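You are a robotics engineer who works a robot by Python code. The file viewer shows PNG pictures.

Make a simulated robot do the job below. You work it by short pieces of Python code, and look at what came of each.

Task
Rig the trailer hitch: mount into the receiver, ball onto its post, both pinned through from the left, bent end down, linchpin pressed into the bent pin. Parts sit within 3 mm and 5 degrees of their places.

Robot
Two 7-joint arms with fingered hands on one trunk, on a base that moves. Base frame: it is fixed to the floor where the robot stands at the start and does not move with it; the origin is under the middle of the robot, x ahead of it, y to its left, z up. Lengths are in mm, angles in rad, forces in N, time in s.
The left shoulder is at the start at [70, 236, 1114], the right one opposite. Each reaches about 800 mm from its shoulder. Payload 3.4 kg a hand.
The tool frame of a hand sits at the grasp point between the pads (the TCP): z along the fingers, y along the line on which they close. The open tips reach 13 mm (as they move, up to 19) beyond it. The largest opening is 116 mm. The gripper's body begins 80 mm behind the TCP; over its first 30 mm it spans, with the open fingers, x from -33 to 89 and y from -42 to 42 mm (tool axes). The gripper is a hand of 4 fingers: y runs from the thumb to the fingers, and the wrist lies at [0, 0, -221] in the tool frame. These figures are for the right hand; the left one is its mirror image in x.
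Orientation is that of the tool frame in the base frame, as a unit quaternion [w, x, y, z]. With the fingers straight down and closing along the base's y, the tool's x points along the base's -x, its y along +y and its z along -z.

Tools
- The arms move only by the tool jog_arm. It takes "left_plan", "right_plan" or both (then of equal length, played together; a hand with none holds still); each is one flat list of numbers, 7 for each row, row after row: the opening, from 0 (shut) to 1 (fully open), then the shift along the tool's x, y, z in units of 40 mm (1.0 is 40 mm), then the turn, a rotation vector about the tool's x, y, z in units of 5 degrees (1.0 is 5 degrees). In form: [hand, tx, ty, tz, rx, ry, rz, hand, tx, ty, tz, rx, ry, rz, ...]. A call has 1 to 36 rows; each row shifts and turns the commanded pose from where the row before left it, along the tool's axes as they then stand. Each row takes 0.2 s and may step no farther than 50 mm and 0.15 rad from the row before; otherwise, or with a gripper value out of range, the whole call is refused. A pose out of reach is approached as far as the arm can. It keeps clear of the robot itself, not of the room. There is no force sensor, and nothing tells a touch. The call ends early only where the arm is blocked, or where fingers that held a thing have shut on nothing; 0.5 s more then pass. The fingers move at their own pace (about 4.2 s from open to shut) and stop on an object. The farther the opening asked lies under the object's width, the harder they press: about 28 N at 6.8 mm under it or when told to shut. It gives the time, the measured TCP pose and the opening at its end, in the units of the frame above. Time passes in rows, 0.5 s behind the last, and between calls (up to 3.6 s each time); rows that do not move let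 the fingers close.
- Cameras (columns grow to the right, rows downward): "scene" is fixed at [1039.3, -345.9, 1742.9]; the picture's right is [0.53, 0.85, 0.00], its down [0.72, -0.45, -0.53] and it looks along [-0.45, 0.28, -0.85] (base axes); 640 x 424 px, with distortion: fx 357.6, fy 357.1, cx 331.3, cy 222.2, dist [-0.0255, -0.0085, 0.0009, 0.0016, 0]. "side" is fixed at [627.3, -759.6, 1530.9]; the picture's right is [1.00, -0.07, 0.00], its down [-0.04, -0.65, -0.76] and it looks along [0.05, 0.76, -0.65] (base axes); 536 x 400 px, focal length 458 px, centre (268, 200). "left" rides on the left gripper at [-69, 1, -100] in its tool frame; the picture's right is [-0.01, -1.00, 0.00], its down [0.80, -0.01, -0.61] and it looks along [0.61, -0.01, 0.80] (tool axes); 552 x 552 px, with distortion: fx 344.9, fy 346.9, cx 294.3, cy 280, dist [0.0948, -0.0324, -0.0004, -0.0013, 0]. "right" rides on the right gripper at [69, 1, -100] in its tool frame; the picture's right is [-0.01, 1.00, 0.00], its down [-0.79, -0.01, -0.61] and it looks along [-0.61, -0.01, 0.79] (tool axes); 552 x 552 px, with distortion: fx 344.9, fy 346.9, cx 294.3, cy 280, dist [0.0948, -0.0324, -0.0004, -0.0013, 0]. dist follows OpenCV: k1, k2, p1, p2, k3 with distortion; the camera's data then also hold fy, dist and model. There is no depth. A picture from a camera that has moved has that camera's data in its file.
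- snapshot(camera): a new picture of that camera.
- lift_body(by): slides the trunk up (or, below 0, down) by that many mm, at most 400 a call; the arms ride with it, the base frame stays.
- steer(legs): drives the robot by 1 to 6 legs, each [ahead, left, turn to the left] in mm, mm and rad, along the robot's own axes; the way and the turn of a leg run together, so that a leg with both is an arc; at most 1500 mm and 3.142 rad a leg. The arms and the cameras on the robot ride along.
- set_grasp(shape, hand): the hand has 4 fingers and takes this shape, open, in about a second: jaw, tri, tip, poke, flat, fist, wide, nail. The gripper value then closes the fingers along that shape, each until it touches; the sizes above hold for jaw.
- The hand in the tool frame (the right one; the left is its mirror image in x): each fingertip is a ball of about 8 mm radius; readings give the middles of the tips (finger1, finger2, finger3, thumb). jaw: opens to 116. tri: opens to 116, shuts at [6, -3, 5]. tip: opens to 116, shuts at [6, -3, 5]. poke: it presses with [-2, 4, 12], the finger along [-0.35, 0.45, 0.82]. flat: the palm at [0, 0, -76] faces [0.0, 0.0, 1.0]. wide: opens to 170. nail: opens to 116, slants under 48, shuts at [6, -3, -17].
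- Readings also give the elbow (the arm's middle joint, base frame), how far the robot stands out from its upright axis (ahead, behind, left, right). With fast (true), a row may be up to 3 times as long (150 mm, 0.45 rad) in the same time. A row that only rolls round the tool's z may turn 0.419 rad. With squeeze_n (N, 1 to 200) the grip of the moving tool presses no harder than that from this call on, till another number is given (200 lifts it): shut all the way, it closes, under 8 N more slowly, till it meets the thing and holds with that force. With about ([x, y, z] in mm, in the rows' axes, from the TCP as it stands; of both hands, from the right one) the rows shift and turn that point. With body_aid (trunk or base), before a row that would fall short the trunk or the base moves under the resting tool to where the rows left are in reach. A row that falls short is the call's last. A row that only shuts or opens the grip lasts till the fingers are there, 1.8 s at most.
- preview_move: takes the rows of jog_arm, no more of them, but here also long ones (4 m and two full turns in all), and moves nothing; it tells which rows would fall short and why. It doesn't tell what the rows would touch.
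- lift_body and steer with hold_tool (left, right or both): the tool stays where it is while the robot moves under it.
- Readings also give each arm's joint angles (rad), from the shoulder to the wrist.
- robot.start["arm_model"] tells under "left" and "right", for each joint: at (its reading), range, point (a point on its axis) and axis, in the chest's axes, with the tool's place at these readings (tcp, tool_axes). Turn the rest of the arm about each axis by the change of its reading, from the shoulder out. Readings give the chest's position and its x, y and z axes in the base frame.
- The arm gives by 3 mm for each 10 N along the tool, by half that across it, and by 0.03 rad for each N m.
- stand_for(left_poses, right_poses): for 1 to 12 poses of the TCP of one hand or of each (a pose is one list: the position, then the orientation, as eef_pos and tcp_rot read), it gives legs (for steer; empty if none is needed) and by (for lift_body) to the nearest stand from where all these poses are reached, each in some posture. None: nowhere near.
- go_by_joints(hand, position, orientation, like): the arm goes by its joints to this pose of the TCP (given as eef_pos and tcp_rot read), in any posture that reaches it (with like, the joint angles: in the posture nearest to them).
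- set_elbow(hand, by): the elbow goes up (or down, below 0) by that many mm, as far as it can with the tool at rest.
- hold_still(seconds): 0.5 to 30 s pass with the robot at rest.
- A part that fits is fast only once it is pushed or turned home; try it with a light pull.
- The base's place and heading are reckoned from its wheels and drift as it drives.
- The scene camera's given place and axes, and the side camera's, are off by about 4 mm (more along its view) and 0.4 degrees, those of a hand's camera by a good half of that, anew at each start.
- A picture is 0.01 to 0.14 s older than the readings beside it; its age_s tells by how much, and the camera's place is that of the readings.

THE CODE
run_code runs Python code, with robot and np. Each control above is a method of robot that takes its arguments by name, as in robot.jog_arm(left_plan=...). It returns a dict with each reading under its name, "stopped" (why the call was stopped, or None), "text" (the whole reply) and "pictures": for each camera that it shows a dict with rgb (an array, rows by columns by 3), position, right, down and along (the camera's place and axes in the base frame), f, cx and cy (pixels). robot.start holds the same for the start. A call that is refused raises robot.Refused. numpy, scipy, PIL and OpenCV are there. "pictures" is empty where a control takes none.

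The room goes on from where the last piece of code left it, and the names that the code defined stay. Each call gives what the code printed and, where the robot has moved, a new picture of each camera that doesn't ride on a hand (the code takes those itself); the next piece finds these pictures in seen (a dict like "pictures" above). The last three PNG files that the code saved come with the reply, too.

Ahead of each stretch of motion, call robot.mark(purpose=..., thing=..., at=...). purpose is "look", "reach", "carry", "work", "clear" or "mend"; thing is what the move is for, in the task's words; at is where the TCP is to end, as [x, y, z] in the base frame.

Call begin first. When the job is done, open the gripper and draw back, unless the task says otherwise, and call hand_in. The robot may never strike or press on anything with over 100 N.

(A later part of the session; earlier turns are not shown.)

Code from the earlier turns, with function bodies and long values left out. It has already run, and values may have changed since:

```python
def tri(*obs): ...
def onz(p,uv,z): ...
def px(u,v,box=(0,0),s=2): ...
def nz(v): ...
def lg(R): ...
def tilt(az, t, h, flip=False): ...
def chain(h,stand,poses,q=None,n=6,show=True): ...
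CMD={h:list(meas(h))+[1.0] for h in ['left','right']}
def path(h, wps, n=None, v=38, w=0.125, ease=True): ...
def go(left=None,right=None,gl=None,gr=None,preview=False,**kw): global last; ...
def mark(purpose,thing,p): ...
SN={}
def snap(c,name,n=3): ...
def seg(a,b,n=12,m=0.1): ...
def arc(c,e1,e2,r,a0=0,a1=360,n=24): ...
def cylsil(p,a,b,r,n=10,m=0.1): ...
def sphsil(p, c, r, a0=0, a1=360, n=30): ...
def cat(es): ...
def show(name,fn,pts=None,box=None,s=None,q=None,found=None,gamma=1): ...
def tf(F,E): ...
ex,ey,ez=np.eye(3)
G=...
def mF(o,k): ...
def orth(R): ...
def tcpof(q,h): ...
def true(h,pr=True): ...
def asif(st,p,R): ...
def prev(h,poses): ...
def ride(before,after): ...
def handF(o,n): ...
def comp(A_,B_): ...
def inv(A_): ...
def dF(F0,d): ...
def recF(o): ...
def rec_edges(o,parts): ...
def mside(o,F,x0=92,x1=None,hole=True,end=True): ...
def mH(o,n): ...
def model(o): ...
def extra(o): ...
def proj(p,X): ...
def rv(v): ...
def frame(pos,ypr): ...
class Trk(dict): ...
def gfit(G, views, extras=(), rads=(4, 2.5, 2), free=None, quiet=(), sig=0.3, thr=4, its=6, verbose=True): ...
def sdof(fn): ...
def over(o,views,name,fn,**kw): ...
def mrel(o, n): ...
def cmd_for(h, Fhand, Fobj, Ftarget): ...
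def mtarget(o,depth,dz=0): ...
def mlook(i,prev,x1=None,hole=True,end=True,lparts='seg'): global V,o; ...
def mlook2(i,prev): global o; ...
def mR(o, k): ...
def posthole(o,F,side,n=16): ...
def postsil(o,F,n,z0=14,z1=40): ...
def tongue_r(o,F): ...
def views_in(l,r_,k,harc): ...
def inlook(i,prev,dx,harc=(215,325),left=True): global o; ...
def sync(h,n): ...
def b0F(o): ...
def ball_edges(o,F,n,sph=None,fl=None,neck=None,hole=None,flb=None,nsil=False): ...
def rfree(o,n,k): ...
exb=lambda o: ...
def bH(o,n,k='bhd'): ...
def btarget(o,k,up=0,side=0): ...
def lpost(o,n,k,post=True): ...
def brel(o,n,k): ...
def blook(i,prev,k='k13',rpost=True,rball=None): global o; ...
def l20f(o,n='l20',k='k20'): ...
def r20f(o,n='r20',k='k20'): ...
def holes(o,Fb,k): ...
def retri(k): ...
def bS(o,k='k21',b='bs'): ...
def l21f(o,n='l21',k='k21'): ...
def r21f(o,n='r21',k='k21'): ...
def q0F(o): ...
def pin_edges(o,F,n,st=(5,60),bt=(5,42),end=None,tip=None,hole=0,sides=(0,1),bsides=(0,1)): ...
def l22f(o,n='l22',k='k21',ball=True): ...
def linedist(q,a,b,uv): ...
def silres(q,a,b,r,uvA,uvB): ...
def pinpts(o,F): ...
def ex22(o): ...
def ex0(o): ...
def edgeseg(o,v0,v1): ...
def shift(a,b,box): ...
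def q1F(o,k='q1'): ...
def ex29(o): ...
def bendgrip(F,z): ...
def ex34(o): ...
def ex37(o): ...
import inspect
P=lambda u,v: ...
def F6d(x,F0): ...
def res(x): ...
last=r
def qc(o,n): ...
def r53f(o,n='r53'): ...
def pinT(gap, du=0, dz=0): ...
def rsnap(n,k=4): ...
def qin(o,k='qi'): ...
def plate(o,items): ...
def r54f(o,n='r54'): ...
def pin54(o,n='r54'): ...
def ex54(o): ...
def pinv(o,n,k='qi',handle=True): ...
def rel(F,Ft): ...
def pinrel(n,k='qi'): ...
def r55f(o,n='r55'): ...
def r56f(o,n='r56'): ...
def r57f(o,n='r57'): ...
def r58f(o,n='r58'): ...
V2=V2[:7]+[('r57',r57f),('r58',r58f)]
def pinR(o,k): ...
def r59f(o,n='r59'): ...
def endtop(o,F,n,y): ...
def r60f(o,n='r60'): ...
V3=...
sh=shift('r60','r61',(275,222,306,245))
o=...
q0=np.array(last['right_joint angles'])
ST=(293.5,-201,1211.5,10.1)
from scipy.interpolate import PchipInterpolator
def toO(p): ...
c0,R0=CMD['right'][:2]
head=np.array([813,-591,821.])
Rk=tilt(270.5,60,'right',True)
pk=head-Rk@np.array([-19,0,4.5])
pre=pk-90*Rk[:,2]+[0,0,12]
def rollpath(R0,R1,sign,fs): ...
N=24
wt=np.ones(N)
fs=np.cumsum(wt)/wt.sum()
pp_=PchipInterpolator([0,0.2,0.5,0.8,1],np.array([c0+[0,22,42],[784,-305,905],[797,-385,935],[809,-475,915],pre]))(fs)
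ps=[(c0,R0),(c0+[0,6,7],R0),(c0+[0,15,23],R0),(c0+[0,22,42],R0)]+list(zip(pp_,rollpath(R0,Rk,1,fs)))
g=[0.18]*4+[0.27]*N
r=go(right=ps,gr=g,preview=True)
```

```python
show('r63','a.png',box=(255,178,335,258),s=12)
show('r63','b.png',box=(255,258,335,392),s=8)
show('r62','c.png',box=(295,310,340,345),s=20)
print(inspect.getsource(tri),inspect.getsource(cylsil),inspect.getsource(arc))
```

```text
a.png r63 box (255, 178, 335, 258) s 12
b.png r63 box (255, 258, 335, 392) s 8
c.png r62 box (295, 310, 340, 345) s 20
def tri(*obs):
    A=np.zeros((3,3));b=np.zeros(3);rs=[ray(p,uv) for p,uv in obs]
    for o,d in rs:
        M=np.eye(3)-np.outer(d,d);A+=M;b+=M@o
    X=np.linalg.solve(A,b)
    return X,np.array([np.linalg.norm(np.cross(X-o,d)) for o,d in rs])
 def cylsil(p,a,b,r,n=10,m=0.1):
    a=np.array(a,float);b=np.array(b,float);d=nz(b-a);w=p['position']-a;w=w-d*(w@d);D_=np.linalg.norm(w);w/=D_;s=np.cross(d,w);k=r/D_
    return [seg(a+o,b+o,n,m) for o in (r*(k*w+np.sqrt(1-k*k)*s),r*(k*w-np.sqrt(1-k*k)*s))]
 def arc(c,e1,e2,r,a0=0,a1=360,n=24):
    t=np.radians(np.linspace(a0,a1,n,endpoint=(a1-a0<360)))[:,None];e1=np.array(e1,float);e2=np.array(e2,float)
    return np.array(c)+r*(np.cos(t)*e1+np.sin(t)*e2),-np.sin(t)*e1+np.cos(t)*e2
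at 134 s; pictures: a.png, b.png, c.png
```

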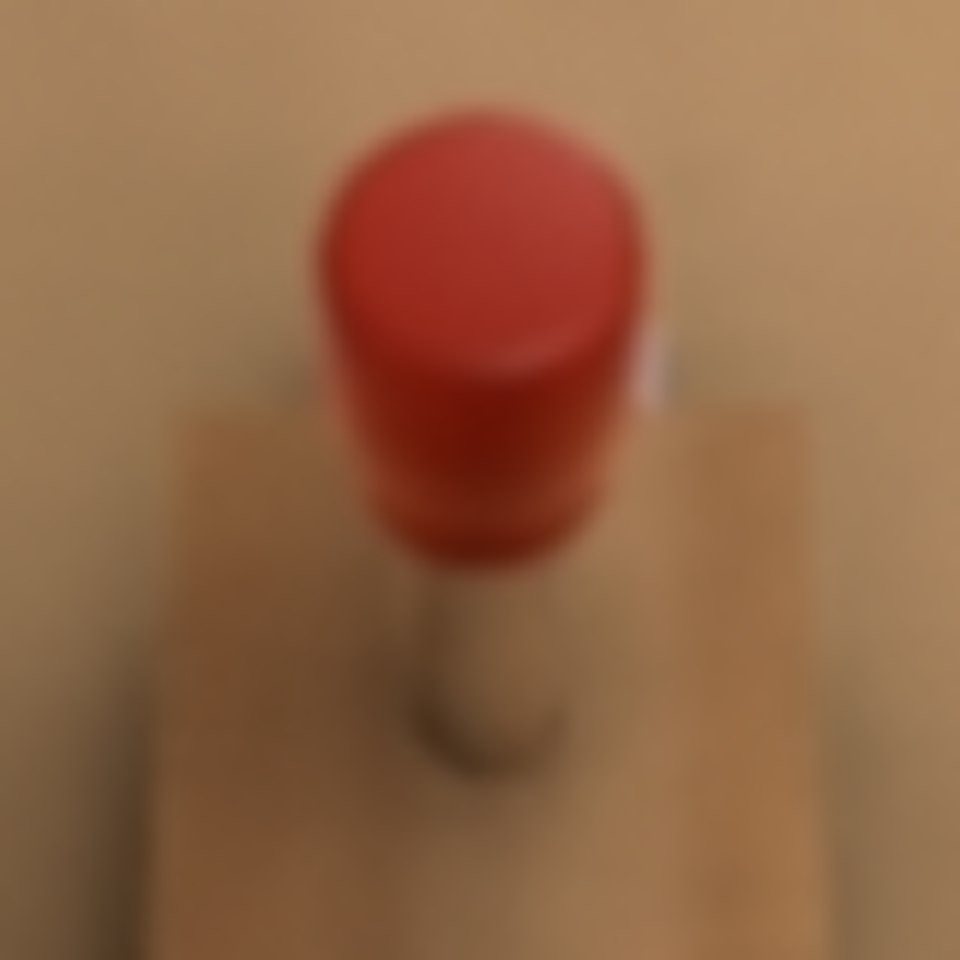

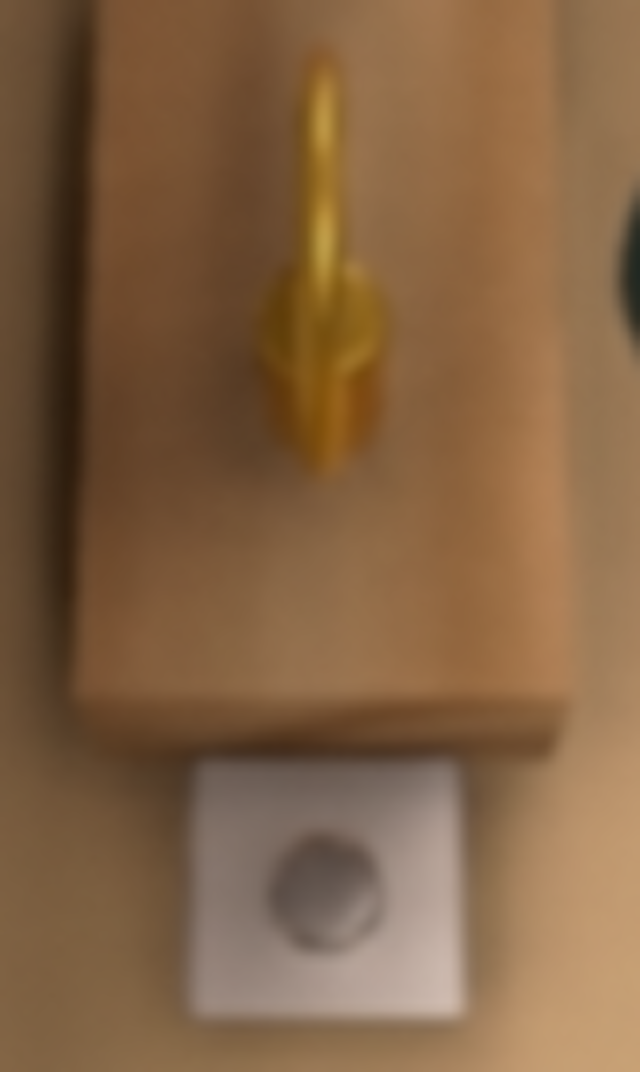

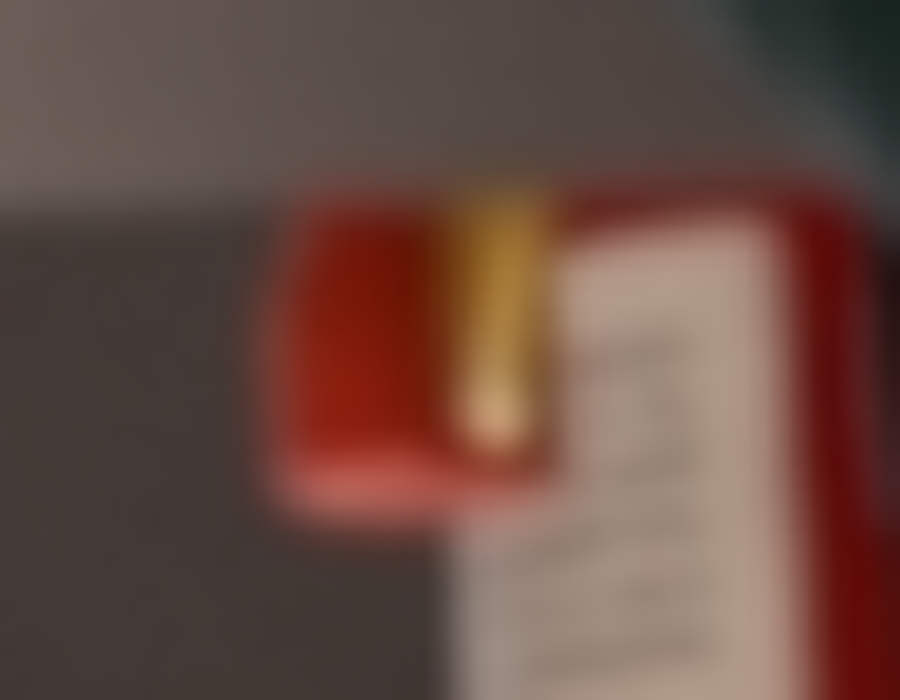

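```python
def r62f(o,n='r62'):
    h=o['ro']/2
    return cat([tf(recF(o),cat([seg([24,h,h],[47,h,h],8),seg([82,h,h],[92,h,h],4),seg([12,-h,h],[66,-h,h],10),seg([20,h,-h],[27,h,-h],3),seg([46,h,-h],[58,h,-h],5),seg([0,h,-7],[0,h,8],6)])),plate(o,[('L0',-3,120),('K1',-45,50),('F1',-15,52)])])
G.add('g62',[4.5,0,-0.3,0,0,0],[1.5,0.3,0.3,0.5,5,0.5])
V4=[('r62',r62f),('r62',lambda o:pin_edges(o,pinR(o,'g62'),'r62',st=None,bt=(1,41)),0.4)]
o=gfit(G,V4,[lambda o:endtop(o,pinR(o,'g62'),'r62',px(0,155,(150,110),3)[1])],rads=(4,2.5,2),free=['r62','g62'],thr=2);print(o['r62'])
ob=[(qc(o,'r63'),px(484,243,(255,178),12)),(qc(o,'r62'),px(415,488,(295,310),20)),(qc(o,'d_39'),px(610,425,(385,270),12)),(qc(o,'s_39'),px(352,632,(322,352),16))]
print(tri(*ob),tri(*ob[:2]),tri(*ob[2:]))
top=tri(*ob[:2])[0]
hb=tri((qc(o,'r63'),px(489,708,(255,178),12)),(qc(o,'d_39'),px(545,600,(385,270),12)));print('hole',hb)
print('linch top',tri((qc(o,'r63'),px(324,318,(255,258),8)),(qc(o,'d_39'),px(349,234,(385,270),12))))
print('block corner',tri((qc(o,'r63'),px(812,400,(255,178),12)),(qc(o,'d_39'),px(537,757,(385,270),12))),tri((qc(o,'r63'),px(572,697,(255,258),8)),(qc(o,'d_39'),px(143,283,(385,270),12))))
q=qc(o,'r63');print('dist',np.linalg.norm(q['position']-top),(q['position']-top)@q['along'],'dia',(650-315)/12/345*abs((q['position']-top)@q['along']))
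```

```text
r62 60/62 0.16; r62 20/20 0.28
g62 [ 5.89  0.28 -0.06  0.59  0.07 -0.37]±[0.49 0.2  0.28 0.44 0.4  0.4 ]
[-0.11 -0.72 -0.    0.1   0.02 -0.02]
(array([ 812.8 , -592.88,  830.8 ]), array([0.65, 0.07, 0.87, 0.55])) (array([ 812.92, -593.81,  830.6 ]), array([0.01, 0.01])) (array([ 813.1 , -592.27,  829.28]), array([0.4, 0.4]))
hole (array([ 812.73, -593.03,  785.05]), array([0.2, 0.2]))
linch top (array([ 812.27, -536.27,  811.99]), array([0.54, 0.54]))
block corner (array([ 792.65, -615.16,  784.83]), array([0.04, 0.04])) (array([ 792.88, -514.61,  784.23]), array([0.18, 0.18]))
dist 216.55024721597908 -210.7687587112086 dia 17.05495994402292
at 134 s; pictures: none, as the robot has not moved
```

```python
H=handF(o,'r63');head=np.array([812.9,-593.4,825.5]);pk=head-Rk@np.array([-19,0,4.8])
pc=CMD['right'][0]+pk-H[0];Rc=orth(Rk@H[1].T@CMD['right'][1])
go(right=path('right',[(pc,Rc)],n=5),gr=0.235)
true('right');rsnap('r64');H=handF(o,'r64');print(H[1].T@(head-H[0]))
show('r64','a.png',np.vstack([arc([812.9,-593.4,830.7],ex,ey,8.4)[0],sphsil(qc(o,'r64'),H[0]+H[1]@[-19,21.6,4.8],8)[0],sphsil(qc(o,'r64'),H[0]+H[1]@[-19,-21.6,4.8],8)[0]]),q=qc(o,'r64'),box=(200,220,390,480),s=4)
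```

```text
right at [ 814.41 -602.26  843.2 ] off [ 2.92 -3.71  1.  ] rot off deg [ 0.11 -0.01 -0.08] w 27.8 q [ 1.44  0.75 -2.25  1.38 -2.16  1.68  1.05] elbow [ 640. -552. 1168.]
t 135.7 stopped None chest [ 296.18 -201.4  1212.7 ]
right true [ 815.77 -600.74  843.43] off [ 4.28 -2.19  1.23] [ 0.13 -0.   -0.08]
[-18.28  -0.34   4.2 ]
a.png r64 box (200, 220, 390, 480) s 4
at 136 s; pictures: scene, side, a.png
```

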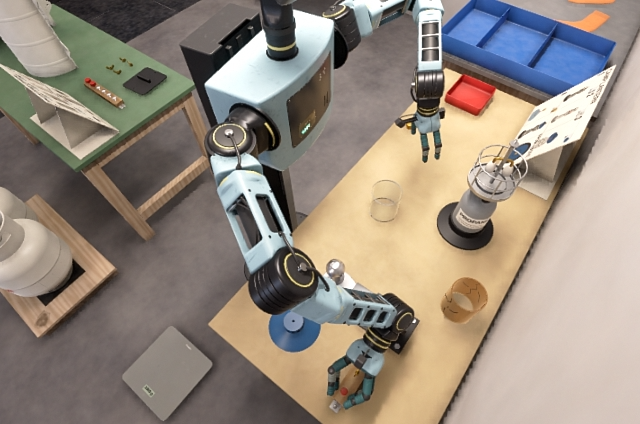

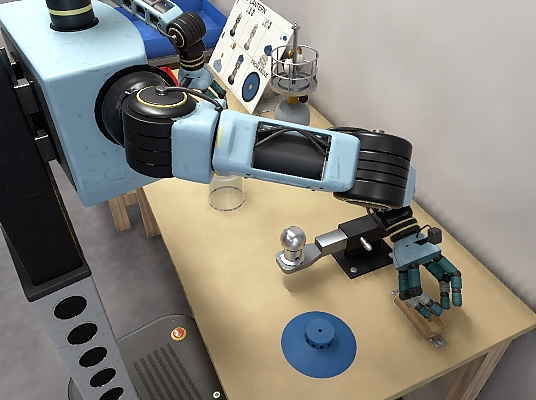

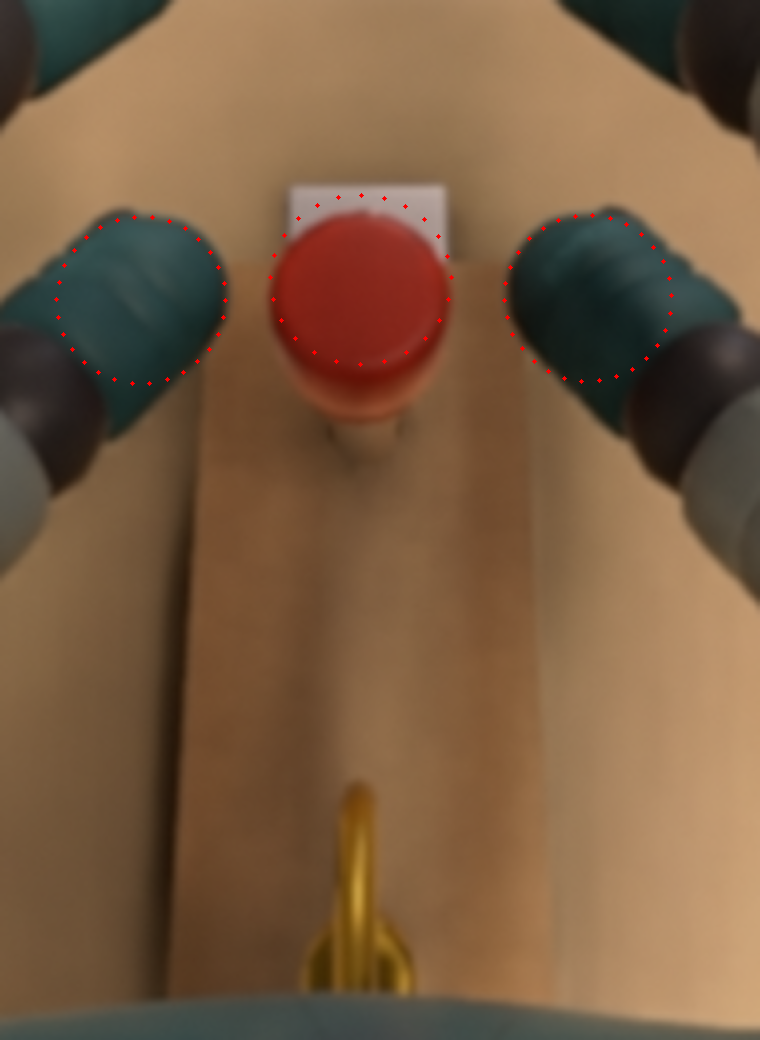

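```python
c0,R0=CMD['right'][:2];p1=c0+[0,1.1,0.2]
go(right=[(p1,R0)]*3,gr=[0.19,0,0],squeeze_n=6)
true('right');rsnap('r65');print(last['right_fingertips']);snap('side','d_41',3)
show('r65','a.png',box=(200,160,390,420),s=4);show('d_41','b.png',box=(385,260,475,352),s=10)
```

```text
right at [ 813.49 -601.58  844.1 ] off [ 2.   -4.14  1.7 ] rot off deg [ 0.11 -0.01 -0.08] w 2.4 q [ 1.44  0.75 -2.25  1.38 -2.16  1.68  1.06] elbow [ 646. -549. 1166.]
t 137.5 stopped None chest [ 296.13 -201.27 1212.7 ]
right true [ 816.14 -598.74  844.29] off [ 4.64 -1.29  1.88] [ 0.08  0.   -0.07]
[[18.1, 5.8, 3.6], [-18.9, 14.4, 5.2], [-19.4, -15.3, 4.6], [17.6, -6.4, 3.5]]
a.png r65 box (200, 160, 390, 420) s 4
b.png d_41 box (385, 260, 475, 352) s 10
at 138 s; pictures: scene, side, a.png, b.png
```

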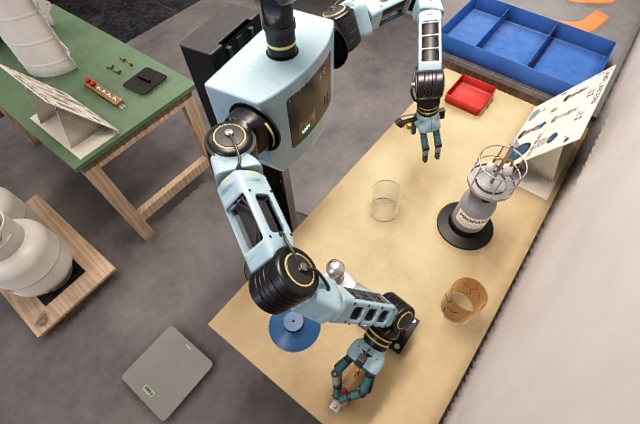

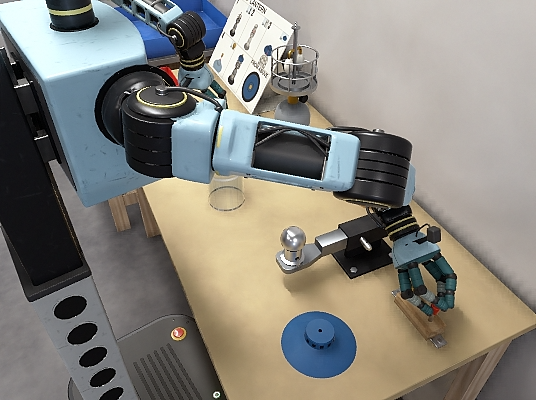

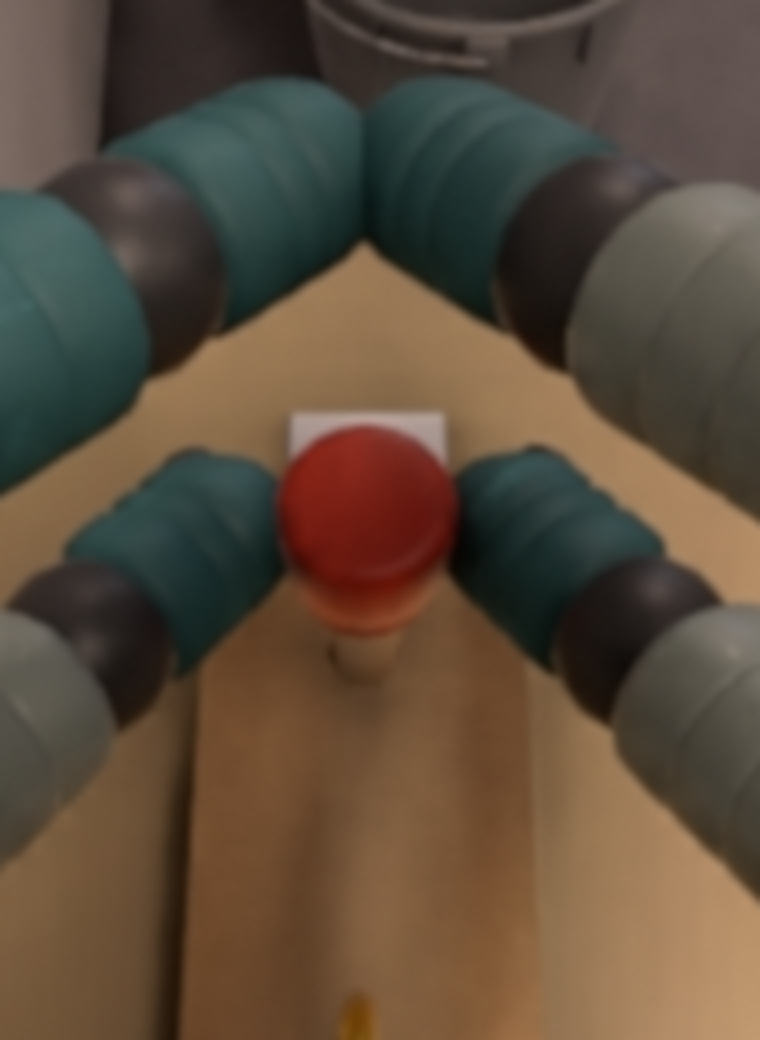

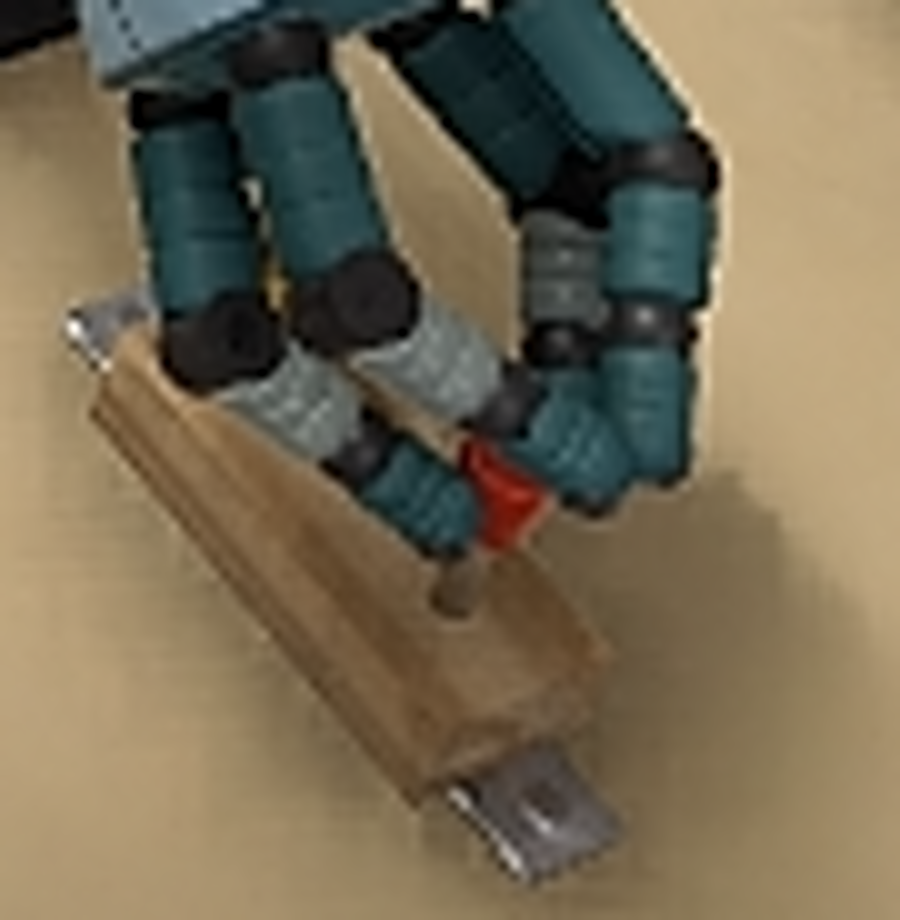

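```python
c0,R0=CMD['right'][:2]
mark('carry','ball pin',[627,-290,838])
go(right=path('right',[(c0+[0,0,38],R0)],n=6),gr=0)
true('right');rsnap('r66');print(last['right_fingertips']);snap('side','d_42',4);snap('scene','s_42',4)
print(shift('r65','r66',(275,272,310,305)))
show('r66','a.png',box=(245,250,335,350),s=10);show('d_42','b.png',box=(385,260,475,352),s=10)
```

```text
right at [ 814.68 -600.43  881.  ] off [ 3.19 -2.98  0.6 ] rot off deg [0.13 0.07 0.06] w 3.3 q [ 1.53  0.81 -2.24  1.5  -2.16  1.75  1.03] elbow [ 638. -567. 1186.]
t 139.4 stopped None chest [ 296.18 -201.4  1212.7 ]
right true [ 815.84 -598.63  881.34] off [ 4.34 -1.19  0.94] [ 0.13 -0.   -0.07]
[[19.1, 7.5, 4.6], [-18.9, 14.4, 5.2], [-19.4, -15.3, 4.6], [17.6, -6.4, 3.5]]
(array([ 0. , -0.4]), 0.988)
a.png r66 box (245, 250, 335, 350) s 10
b.png d_42 box (385, 260, 475, 352) s 10
at 139 s; pictures: scene, side, a.png, b.png
```

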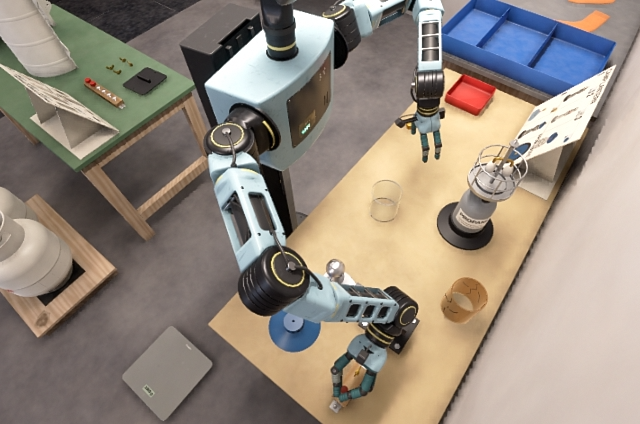

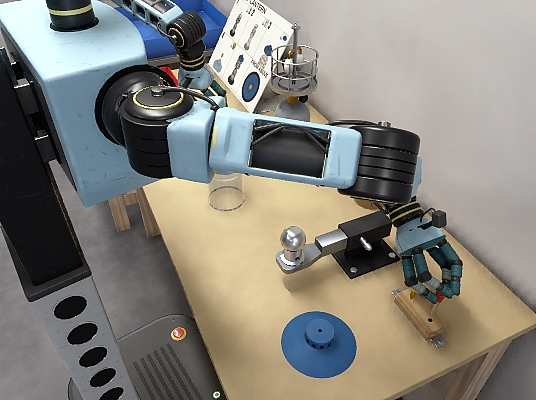

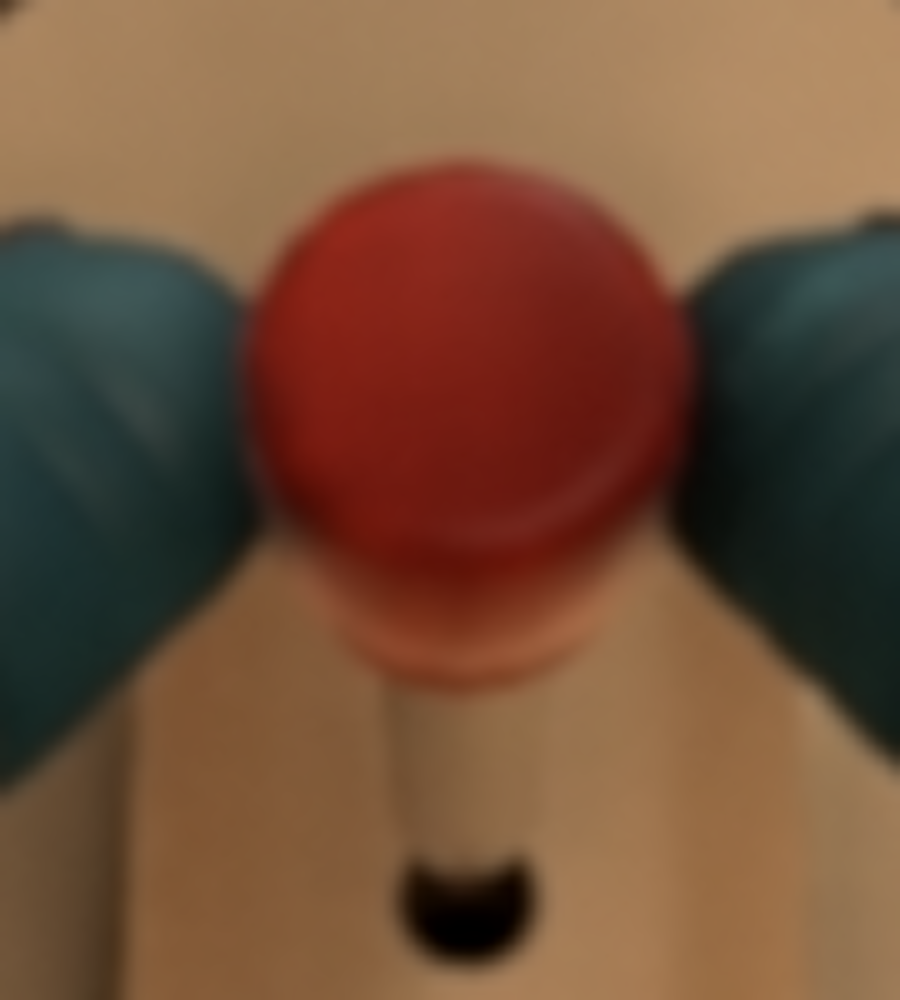

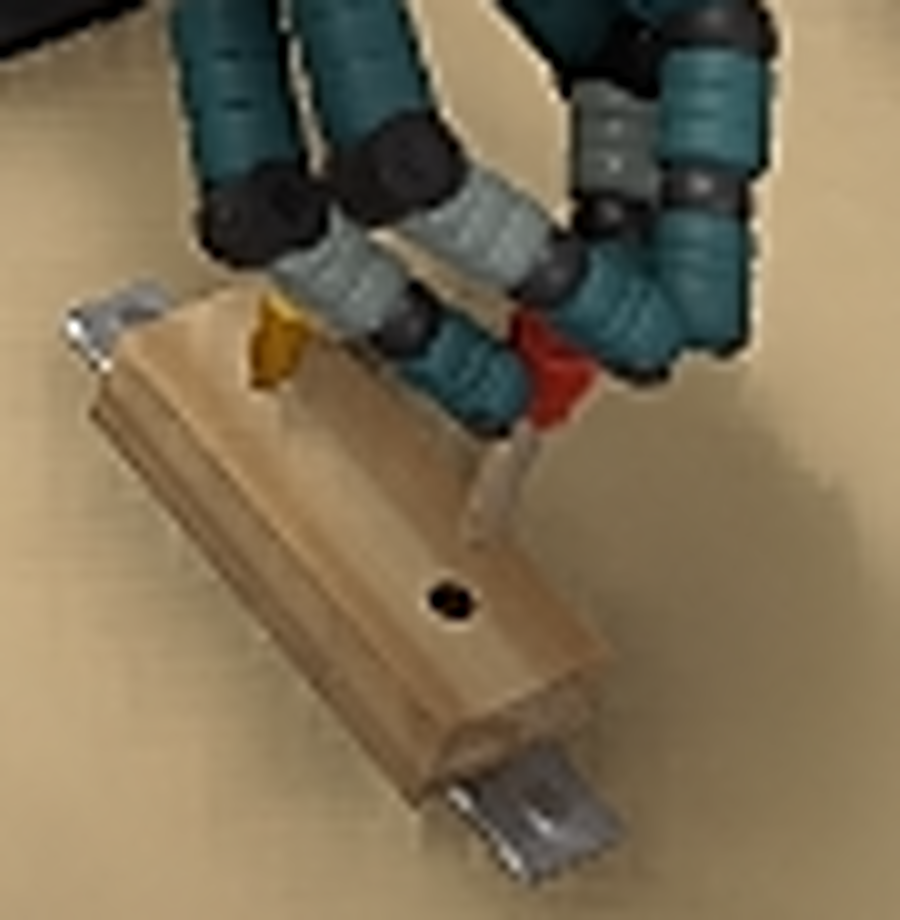

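```python
q=qc(o,'r66');H=handF(o,'r66')
tp=tri((q,px(467,828,(245,250),10)),(qc(o,'d_42'),px(479,538,(385,260),10)));print(tp)
zt_=830.7+(H[0][2]-handF(o,'r65')[0][2]);tc=onz(q,px(468,358,(245,250),10),zt_);print(tc,np.linalg.norm(tc-tp[0]))
rtop=H[1].T@(tc-H[0]);rdir=H[1].T@nz(tp[0]-tc);print(rtop,rdir,np.degrees(np.arctan2(-rdir[0],rdir[2])))
Fb=bS(o);hole=Fb[0]+Fb[1]@[-o['nR'],0,o['bhz']];print(hole,Fb[1])
sync('right','r66');c0,R0=CMD['right'][:2]
Ri=tilt(270.5,29,'right');pl=np.array([640,-260,868.])
N=24;wt=np.ones(N);wt[0]=wt[-1]=0.5;fs=np.cumsum(wt)/wt.sum()
pp_=PchipInterpolator([0,0.2,0.45,0.7,0.85,1],np.array([c0,[805,-540,935],[780,-420,950],[725,-305,935],[675,-268,905],pl]))(fs)
ps=list(zip(pp_,rollpath(R0,Ri,-1,fs)))
bc=Fb[0]+Fb[1]@[0,0,o['bz']]
for i,(p,R) in enumerate(ps):
    t_=p+R@(rtop+70*rdir);hg=p+R@[-19,0,5]-[0,0,66];cm=p+R@[80,0,-100]
    if i%2: print(i,p.round(),'tip',t_.round(),'ball d',[int(np.linalg.norm(a-bc)-25) for a in (t_,hg,cm,p+R@[-19,50,-35],p+R@[-19,-50,-35])],'cam',cm.round())
chain('right',ST,[(str(i),toO(ps[i][0]),ps[i][1]) for i in (0,5,11,17,23)],q=np.array(last['right_joint angles']))
r=go(right=ps,gr=0,preview=True)
```

```text
(array([ 813.09, -591.97,  803.46]), array([0.54, 0.54]))
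[ 812.41 -593.08  867.76] 64.30998907169433
[-13.62   0.25   3.57] [-0.88 -0.02  0.48] 61.08481717610153
[ 626.5  -358.91  844.51] [[ 0.03  1.   -0.01]
 [-1.    0.03  0.  ]
 [ 0.    0.01  1.  ]]
1 [ 811. -582.  904.] tip [ 796. -575.  822.] ball d [242, 251, 268, 193, 254] cam [ 828. -538. 1023.]
3 [ 808. -556.  928.] tip [ 773. -549.  851.] ball d [203, 222, 277, 187, 227] cam [ 845. -514. 1043.]
5 [ 803. -525.  939.] tip [ 752. -521.  872.] ball d [166, 193, 275, 180, 197] cam [ 857. -480. 1046.]
7 [ 795. -483.  946.] tip [ 731. -487.  892.] ball d [126, 159, 265, 170, 163] cam [ 863. -433. 1042.]
9 [ 785. -438.  950.] tip [ 713. -452.  909.] ball d [92, 128, 253, 162, 136] cam [ 862. -379. 1033.]
11 [ 772. -396.  949.] tip [ 697. -422.  922.] ball d [67, 103, 243, 156, 118] cam [ 852. -325. 1020.]
13 [ 754. -352.  945.] tip [ 682. -392.  930.] ball d [48, 85, 235, 149, 112] cam [ 830. -268. 1005.]
15 [ 732. -314.  937.] tip [ 668. -368.  933.] ball d [40, 78, 232, 143, 115] cam [ 800. -218.  989.]
17 [ 705. -286.  925.] tip [ 654. -352.  927.] ball d [32, 77, 228, 134, 117] cam [ 759. -179.  971.]
19 [ 676. -268.  905.] tip [ 641. -344.  911.] ball d [20, 82, 222, 122, 116] cam [ 711. -153.  949.]
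21 [ 654. -262.  885.] tip [ 638. -344.  891.] ball d [10, 90, 217, 113, 108] cam [ 669. -143.  930.]
23 [ 640. -260.  868.] tip [ 640. -344.  872.] ball d [12, 99, 212, 110, 99] cam [ 639. -142.  917.]
right 0          err 0.0 (way 0.0) margin 0.24 j6 [ 1.55  0.81 -2.23  1.5  -2.14  1.76  0.95] elbow [ 638. -565. 1190.] wrist [ 815. -403. 1002.]
right 5          err 0.0 (way 0.0) margin 0.21 j6 [ 1.77  0.75 -2.29  1.67 -1.91  1.8   0.34] elbow [ 646. -552. 1237.] wrist [ 805. -350. 1073.]
right 11         err 0.0 (way 0.0) margin 0.27 j6 [ 1.86  0.46 -2.27  1.7  -1.57  1.74 -0.27] elbow [ 668. -478. 1268.] wrist [ 774. -242. 1107.]
right 17         err 0.0 (way 0.0) margin 0.37 j6 [ 1.82  0.23 -2.18  1.74 -1.4   1.63 -0.84] elbow [ 675. -414. 1263.] wrist [ 707. -157. 1104.]
right 23         err 0.0 (way 0.0) margin 0.43 j3 [ 1.65  0.23 -2.13  1.88 -1.54  1.52 -1.36] elbow [ 679. -413. 1220.] wrist [ 642. -155. 1062.]
24 rows: every row is in reach
right fingertips at the last pose, as now bent (base frame): [[694.0, -3.0, 856.0], [713.0, -32.0, 873.0], [686.0, -42.0, 873.0], [682.0, -8.0, 856.0]]
at 139 s; pictures: scene, side
```

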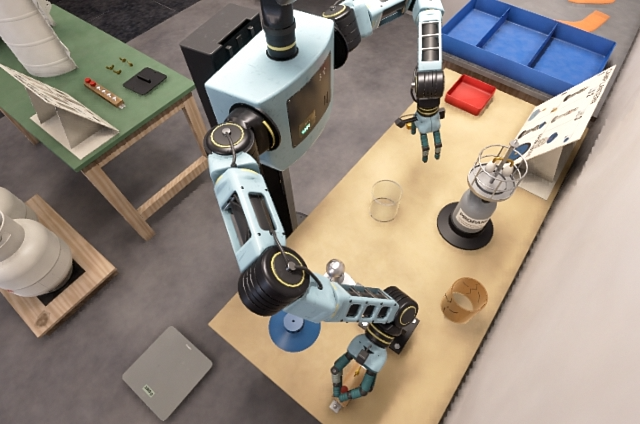

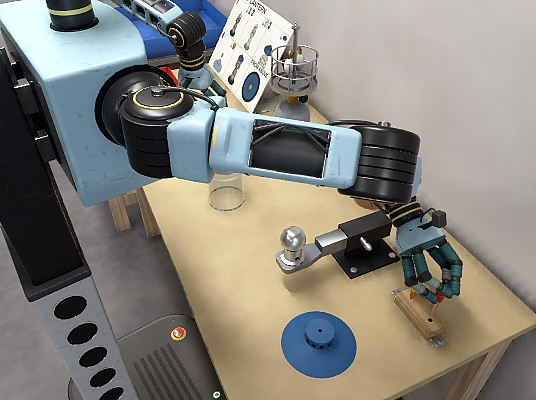

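```python
pl=np.array([637,-259,842.])
pp_=PchipInterpolator([0,0.18,0.42,0.64,0.82,1],np.array([c0,[805,-540,935],[780,-420,950],[728,-305,938],[678,-256,905],pl]))(fs)
ps=list(zip(pp_,rollpath(R0,tilt(271.3,29,'right'),-1,fs)))
print(min(np.linalg.norm(p+R@(rtop+66*rdir)-bc)-25 for p,R in ps))
r=go(right=ps,gr=0,preview=True)
if 'every row' in r['text']:
    go(right=ps,gr=0)
    true('right');rsnap('r67');print(last['right_fingertips']);snap('side','d_43',4);snap('scene','s_43',4)
    show('r67','a.png',box=(150,130,450,450),s=3);show('r67','c.png',box=(245,250,335,370),s=9);show('d_43','b.png',box=(215,150,335,285),s=8)
```

```text
18.8898243159978
24 rows: every row is in reach
right fingertips at the last pose, as now bent (base frame): [[691.0, -3.0, 829.0], [710.0, -32.0, 847.0], [683.0, -43.0, 847.0], [679.0, -9.0, 830.0]]
right at [ 640.13 -263.27  842.8 ] off [ 3.13 -4.27  0.8 ] rot off deg [0.05 0.11 0.2 ] w 3.4 q [ 1.52  0.27 -2.09  1.86 -1.67  1.57 -1.35] elbow [ 680. -420. 1185.]
t 145.5 stopped None chest [ 296.77 -199.59 1213.  ]
right true [ 638.32 -262.25  841.46] off [ 1.32 -3.25 -0.54] [ 0.13 -0.12  0.13]
[[19.1, 7.5, 4.6], [-18.9, 14.4, 5.2], [-19.4, -15.3, 4.6], [17.6, -6.4, 3.5]]
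a.png r67 box (150, 130, 450, 450) s 3
c.png r67 box (245, 250, 335, 370) s 9
b.png d_43 box (215, 150, 335, 285) s 8
at 146 s; pictures: scene, side, a.png, c.png, b.png
```

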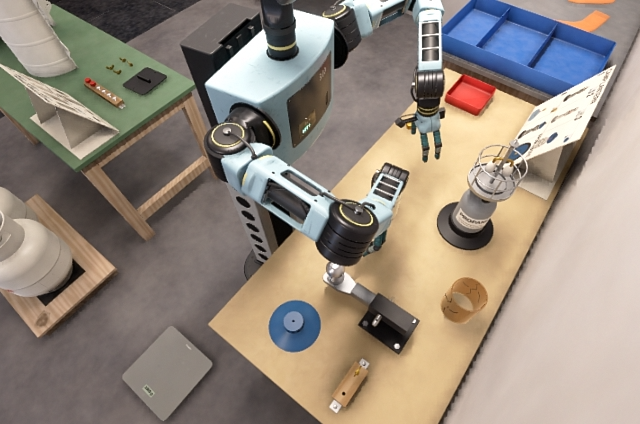

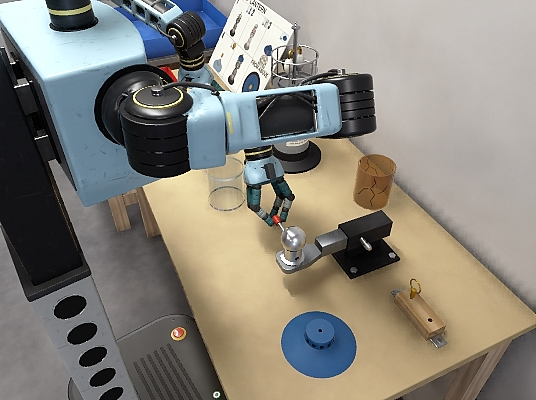

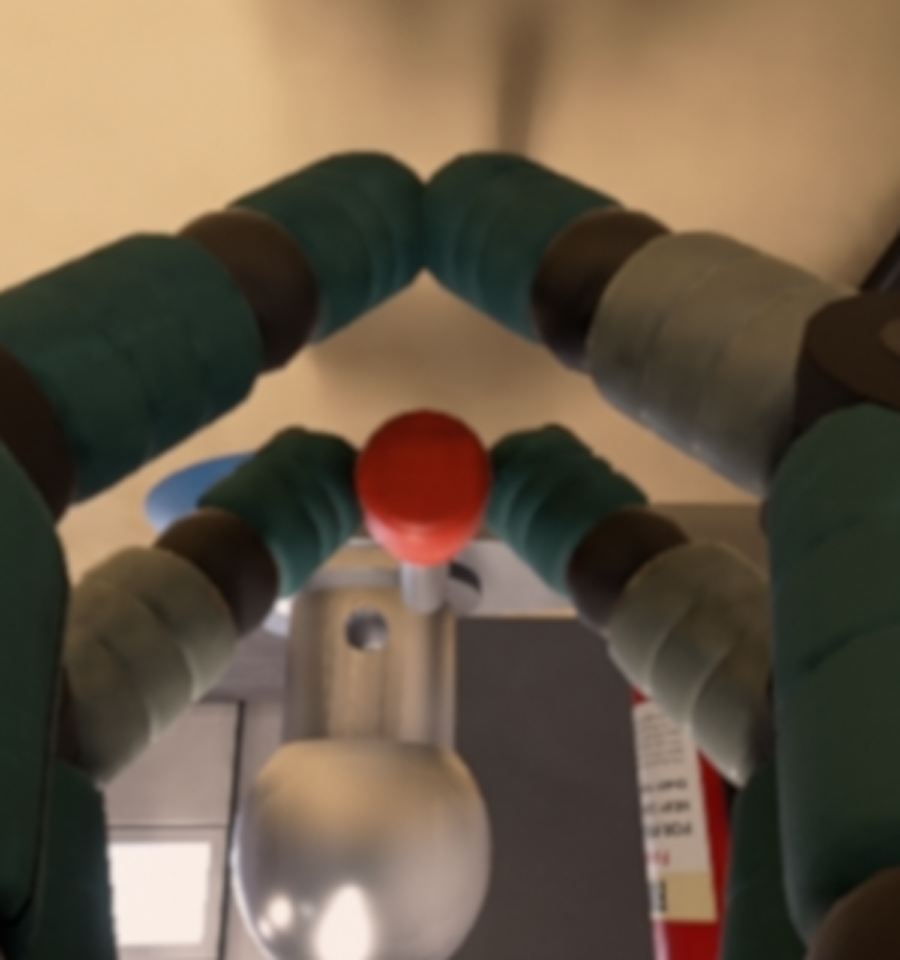

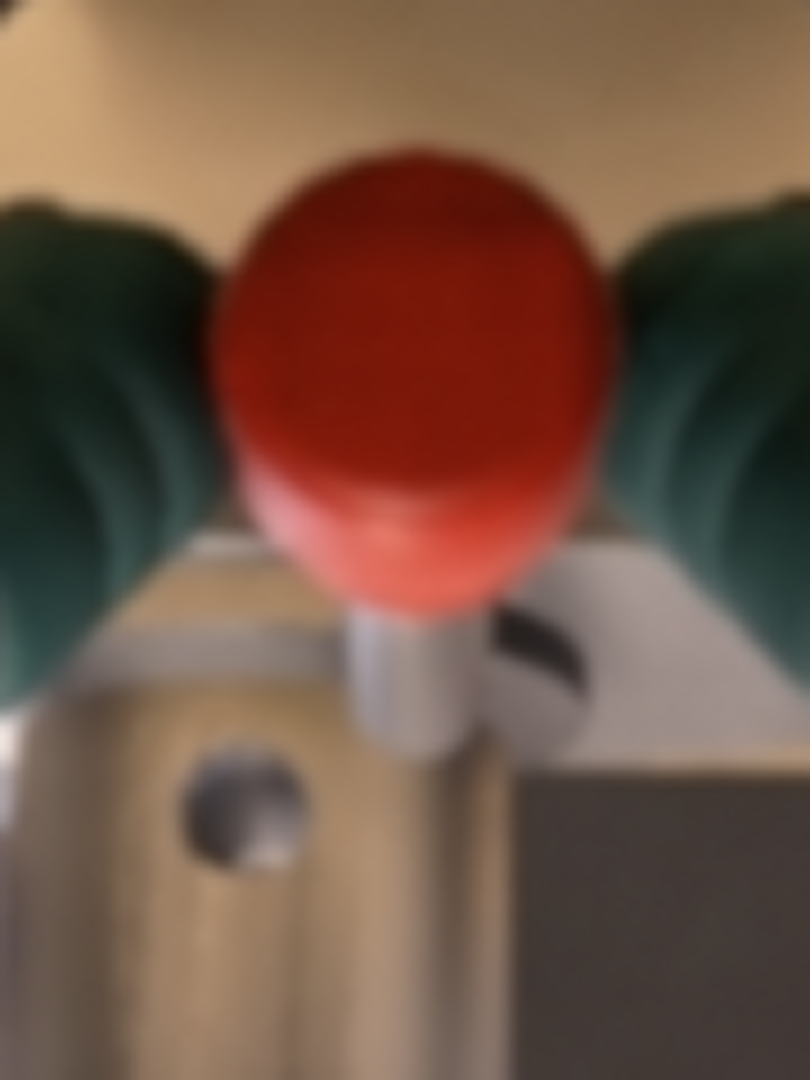

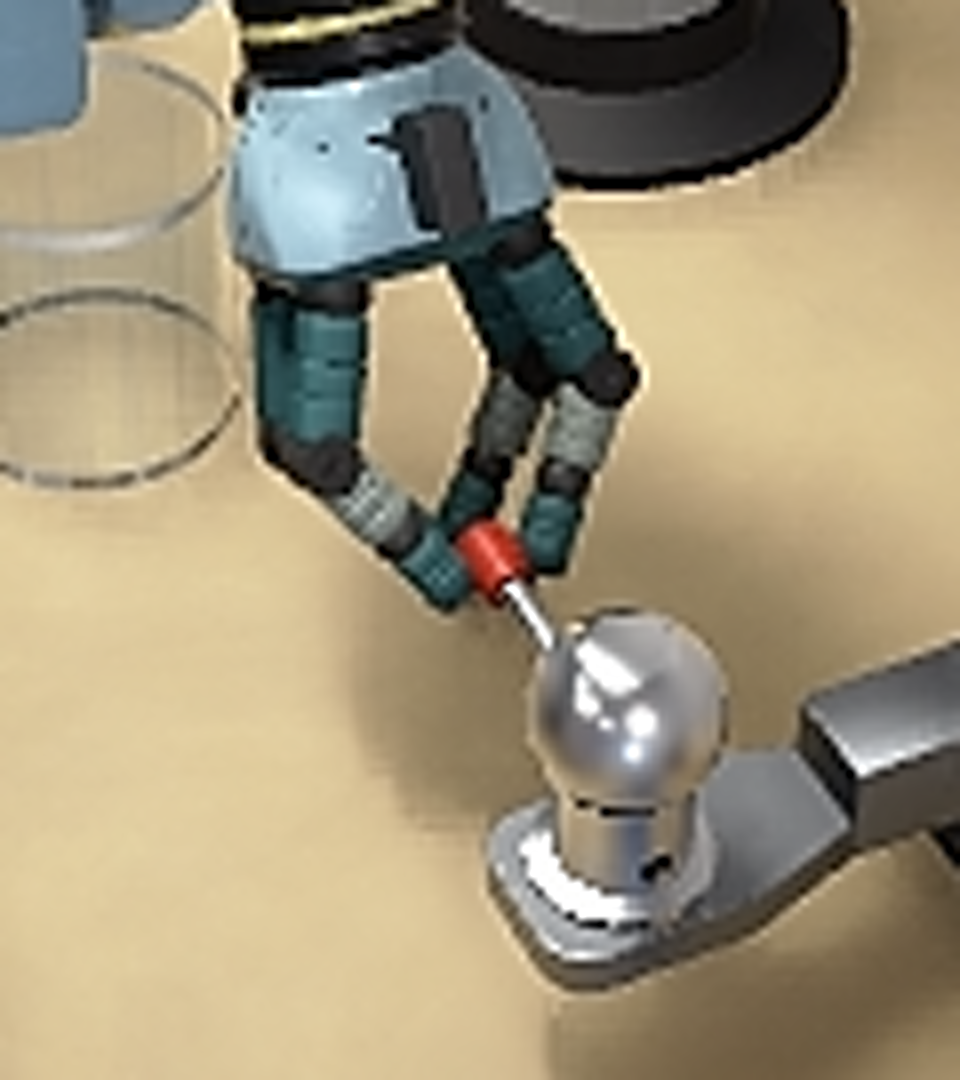

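```python
rsnap('r68');print(SN['r68']['read']['time'],shift('r67','r68',(281,322,301,338)),shift('r67','r68',(262,330,282,350)))
G.add('rp',[-13.62,0.25,3.57,59,-1.0],[0.5,0.5,0.5,4,3]);G.add('rL',[64.5],[0.5]);G.add('rr',[3.7],[0.4]);G.add('rR',[8.4],[0.4])
def redF(o,n,k='rp'):
    a=o[k];al,be=np.radians(a[3:5]);H=handF(o,n);d=np.array([-np.sin(al)*np.cos(be),np.sin(be),np.cos(al)*np.cos(be)]);y=nz(ey-d*d[1])
    return comp(H,(a[:3],np.c_[d,y,np.cross(d,y)]))
def red_edges(o,n,k='rp',s1=60,tip=True):
    F=redF(o,n,k);q=qc(o,n);W_=lambda s:F[0]+F[1][:,0]*s
    E=[tf(F,arc(ex*0.5,ey,ez,o['rR'],205,335,14))]+cylsil(q,W_(44),W_(s1),o['rr'],8,0)
    if tip: E+=[tf(F,arc(ex*(o['rL']-2.5),ey,ez,o['rr'],25,155,10))]
    return cat(E)
def r67f(o,n='r67'):
    F=bS(o);q=qc(o,n);c=F[0]+F[1]@[0,0,o['bz']]
    return cat([ball_edges(o,F,n,hole=(-1,0,340),sph=(0,360)),*cylsil(q,F[0]+F[1]@[0,0,12],F[0]+F[1]@[0,0,32],o['nR'],7)])
for k in ('rp','rL','rr','rR'): o[k]=G.v[k] if len(G.v[k])>1 else G.v[k][0]
print(redF(o,'r67')[1])
show('r67','a.png',np.vstack([r67f(o)[0],red_edges(o,'r67')[0]]),q=qc(o,'r67'),box=(200,250,360,480),s=5)
```

```text
145.5 (array([0., 0.]), 1.0) (array([0., 0.]), 1.0)
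[[ 0.01  1.   -0.  ]
 [-1.    0.01 -0.04]
 [-0.04  0.    1.  ]]
a.png r67 box (200, 250, 360, 480) s 5
at 146 s; pictures: a.png
```

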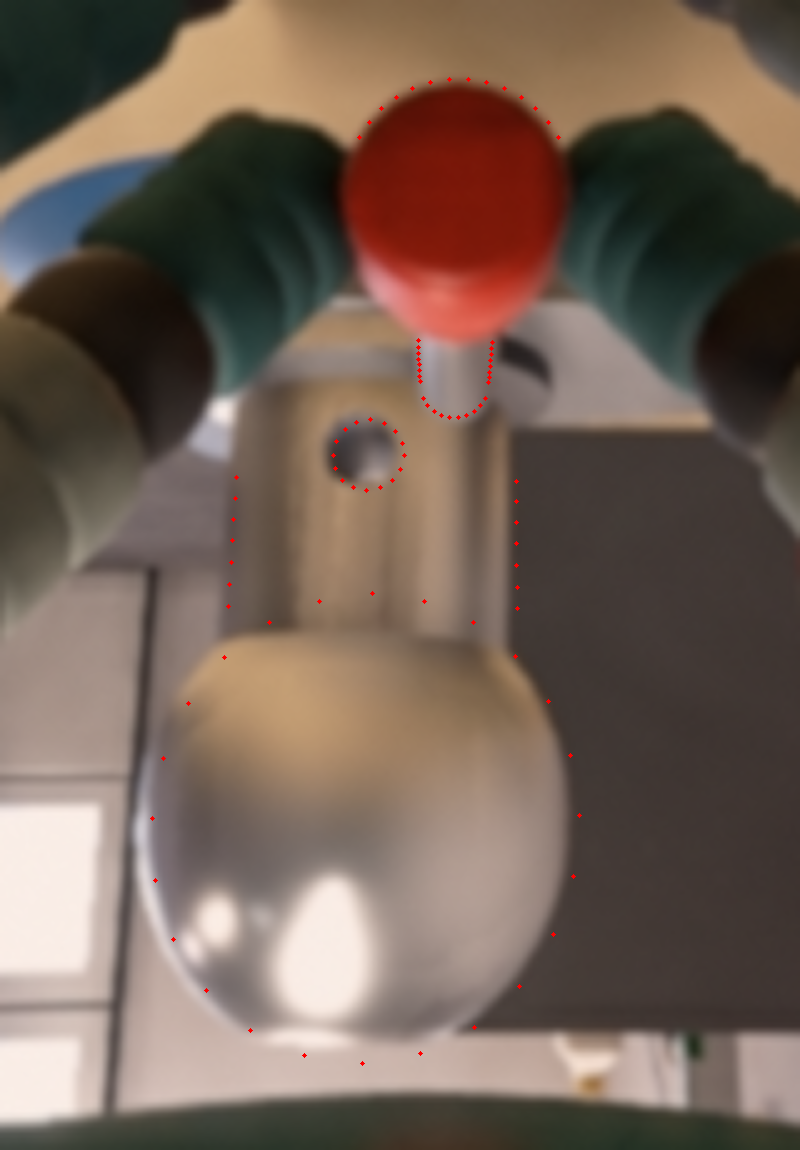

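```python
Fb0=bS(o);Fh0=(Fb0[0]+Fb0[1]@[0,0,o['bhz']],Fb0[1])
G.add('bw',np.zeros(6),[1,1,1,0.7,0.7,1.0]);o['bw']=np.zeros(6)
def bW(o):
    R=rv(np.radians(o['bw'][3:]))@Fh0[1];return (Fh0[0]+o['bw'][:3]-R@[0,0,o['bhz']],R)
def r67f(o,n='r67',hole=(-1,0,340)):
    F=bW(o);q=qc(o,n);c=F[0]+F[1]@[0,0,o['bz']];s=sphsil(q,c,o['bR'],0,360,40);k=np.abs(sphsil(qc(o0_,n),Fb0[0]+[0,0,53.7],25.2,0,360,40)[0][:,2]-Fb0[0][2]-57)<15
    return cat(([ball_edges(o,F,n,hole=hole)] if hole else [])+[(s[0][k],s[1][k]),*cylsil(q,F[0]+F[1]@[0,0,12],F[0]+F[1]@[0,0,32],o['nR'],7)])
o0_=dict(o)
V5=V2[:2]+[('r53',lambda o:ball_edges(o,bW(o),'r53',hole=(-1,-30,210),flb=(-60,50))),('r67',r67f),('r67',lambda o:red_edges(o,'r67'),0.4)]
o=gfit(G,V5,rads=(3.5,2.5,2),free=['r53','r67','bw','rp','rr','rR','bhr'],thr=2);print(o['r67'])
def holeF(o): 
    F=bW(o);return (F[0]+F[1]@[-o['nR'],0,o['bhz']],F[1])
def redrel(n,k='rp'):
    F=redF(o,n,k);Hh=holeF(o);f=lambda p:(Hh[1].T@(p-Hh[0])).round(2);print('tip (in,u,z)',f(F[0]+F[1][:,0]*o['rL']),'top',f(F[0]),'ang',np.degrees(Hh[1].T@F[1][:,0])[1:].round(2))
redrel('r67');print(holeF(o))
show('r67','a.png',np.vstack([r67f(o)[0],red_edges(o,'r67')[0]]),q=qc(o,'r67'),box=(200,250,360,480),s=5)
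show('r67','b.png',box=(255,315,305,355),s=20)
```

```text
r53 87/94 0.13; r54 58/65 0.11; r53 28/30 0.10; r67 47/48 0.19; r67 39/40 0.07
bhr 4.09±[0.05]; rp [-13.83   0.12   3.41  58.72  -0.47]±[0.34 0.07 0.41 0.23 0.1 ]; rr 4.06±[0.06]; rR 8.28±[0.16]; bw [-0.51  0.4   0.06 -0.6  -0.78 -0.36]±[0.16 0.44 0.36 0.39 0.15 0.29]
[ 0.39  0.25  0.42 -0.    0.02 -0.02]
tip (in,u,z) [-19.38  11.77  -1.82] top [-83.77  12.23   1.86] ang [-0.41 -3.27]
(array([ 626.11, -358.51,  844.37]), array([[ 0.02,  1.  , -0.02],
       [-1.  ,  0.02,  0.01],
       [ 0.02,  0.02,  1.  ]]))
a.png r67 box (200, 250, 360, 480) s 5
b.png r67 box (255, 315, 305, 355) s 20
at 146 s; pictures: a.png, b.png
```

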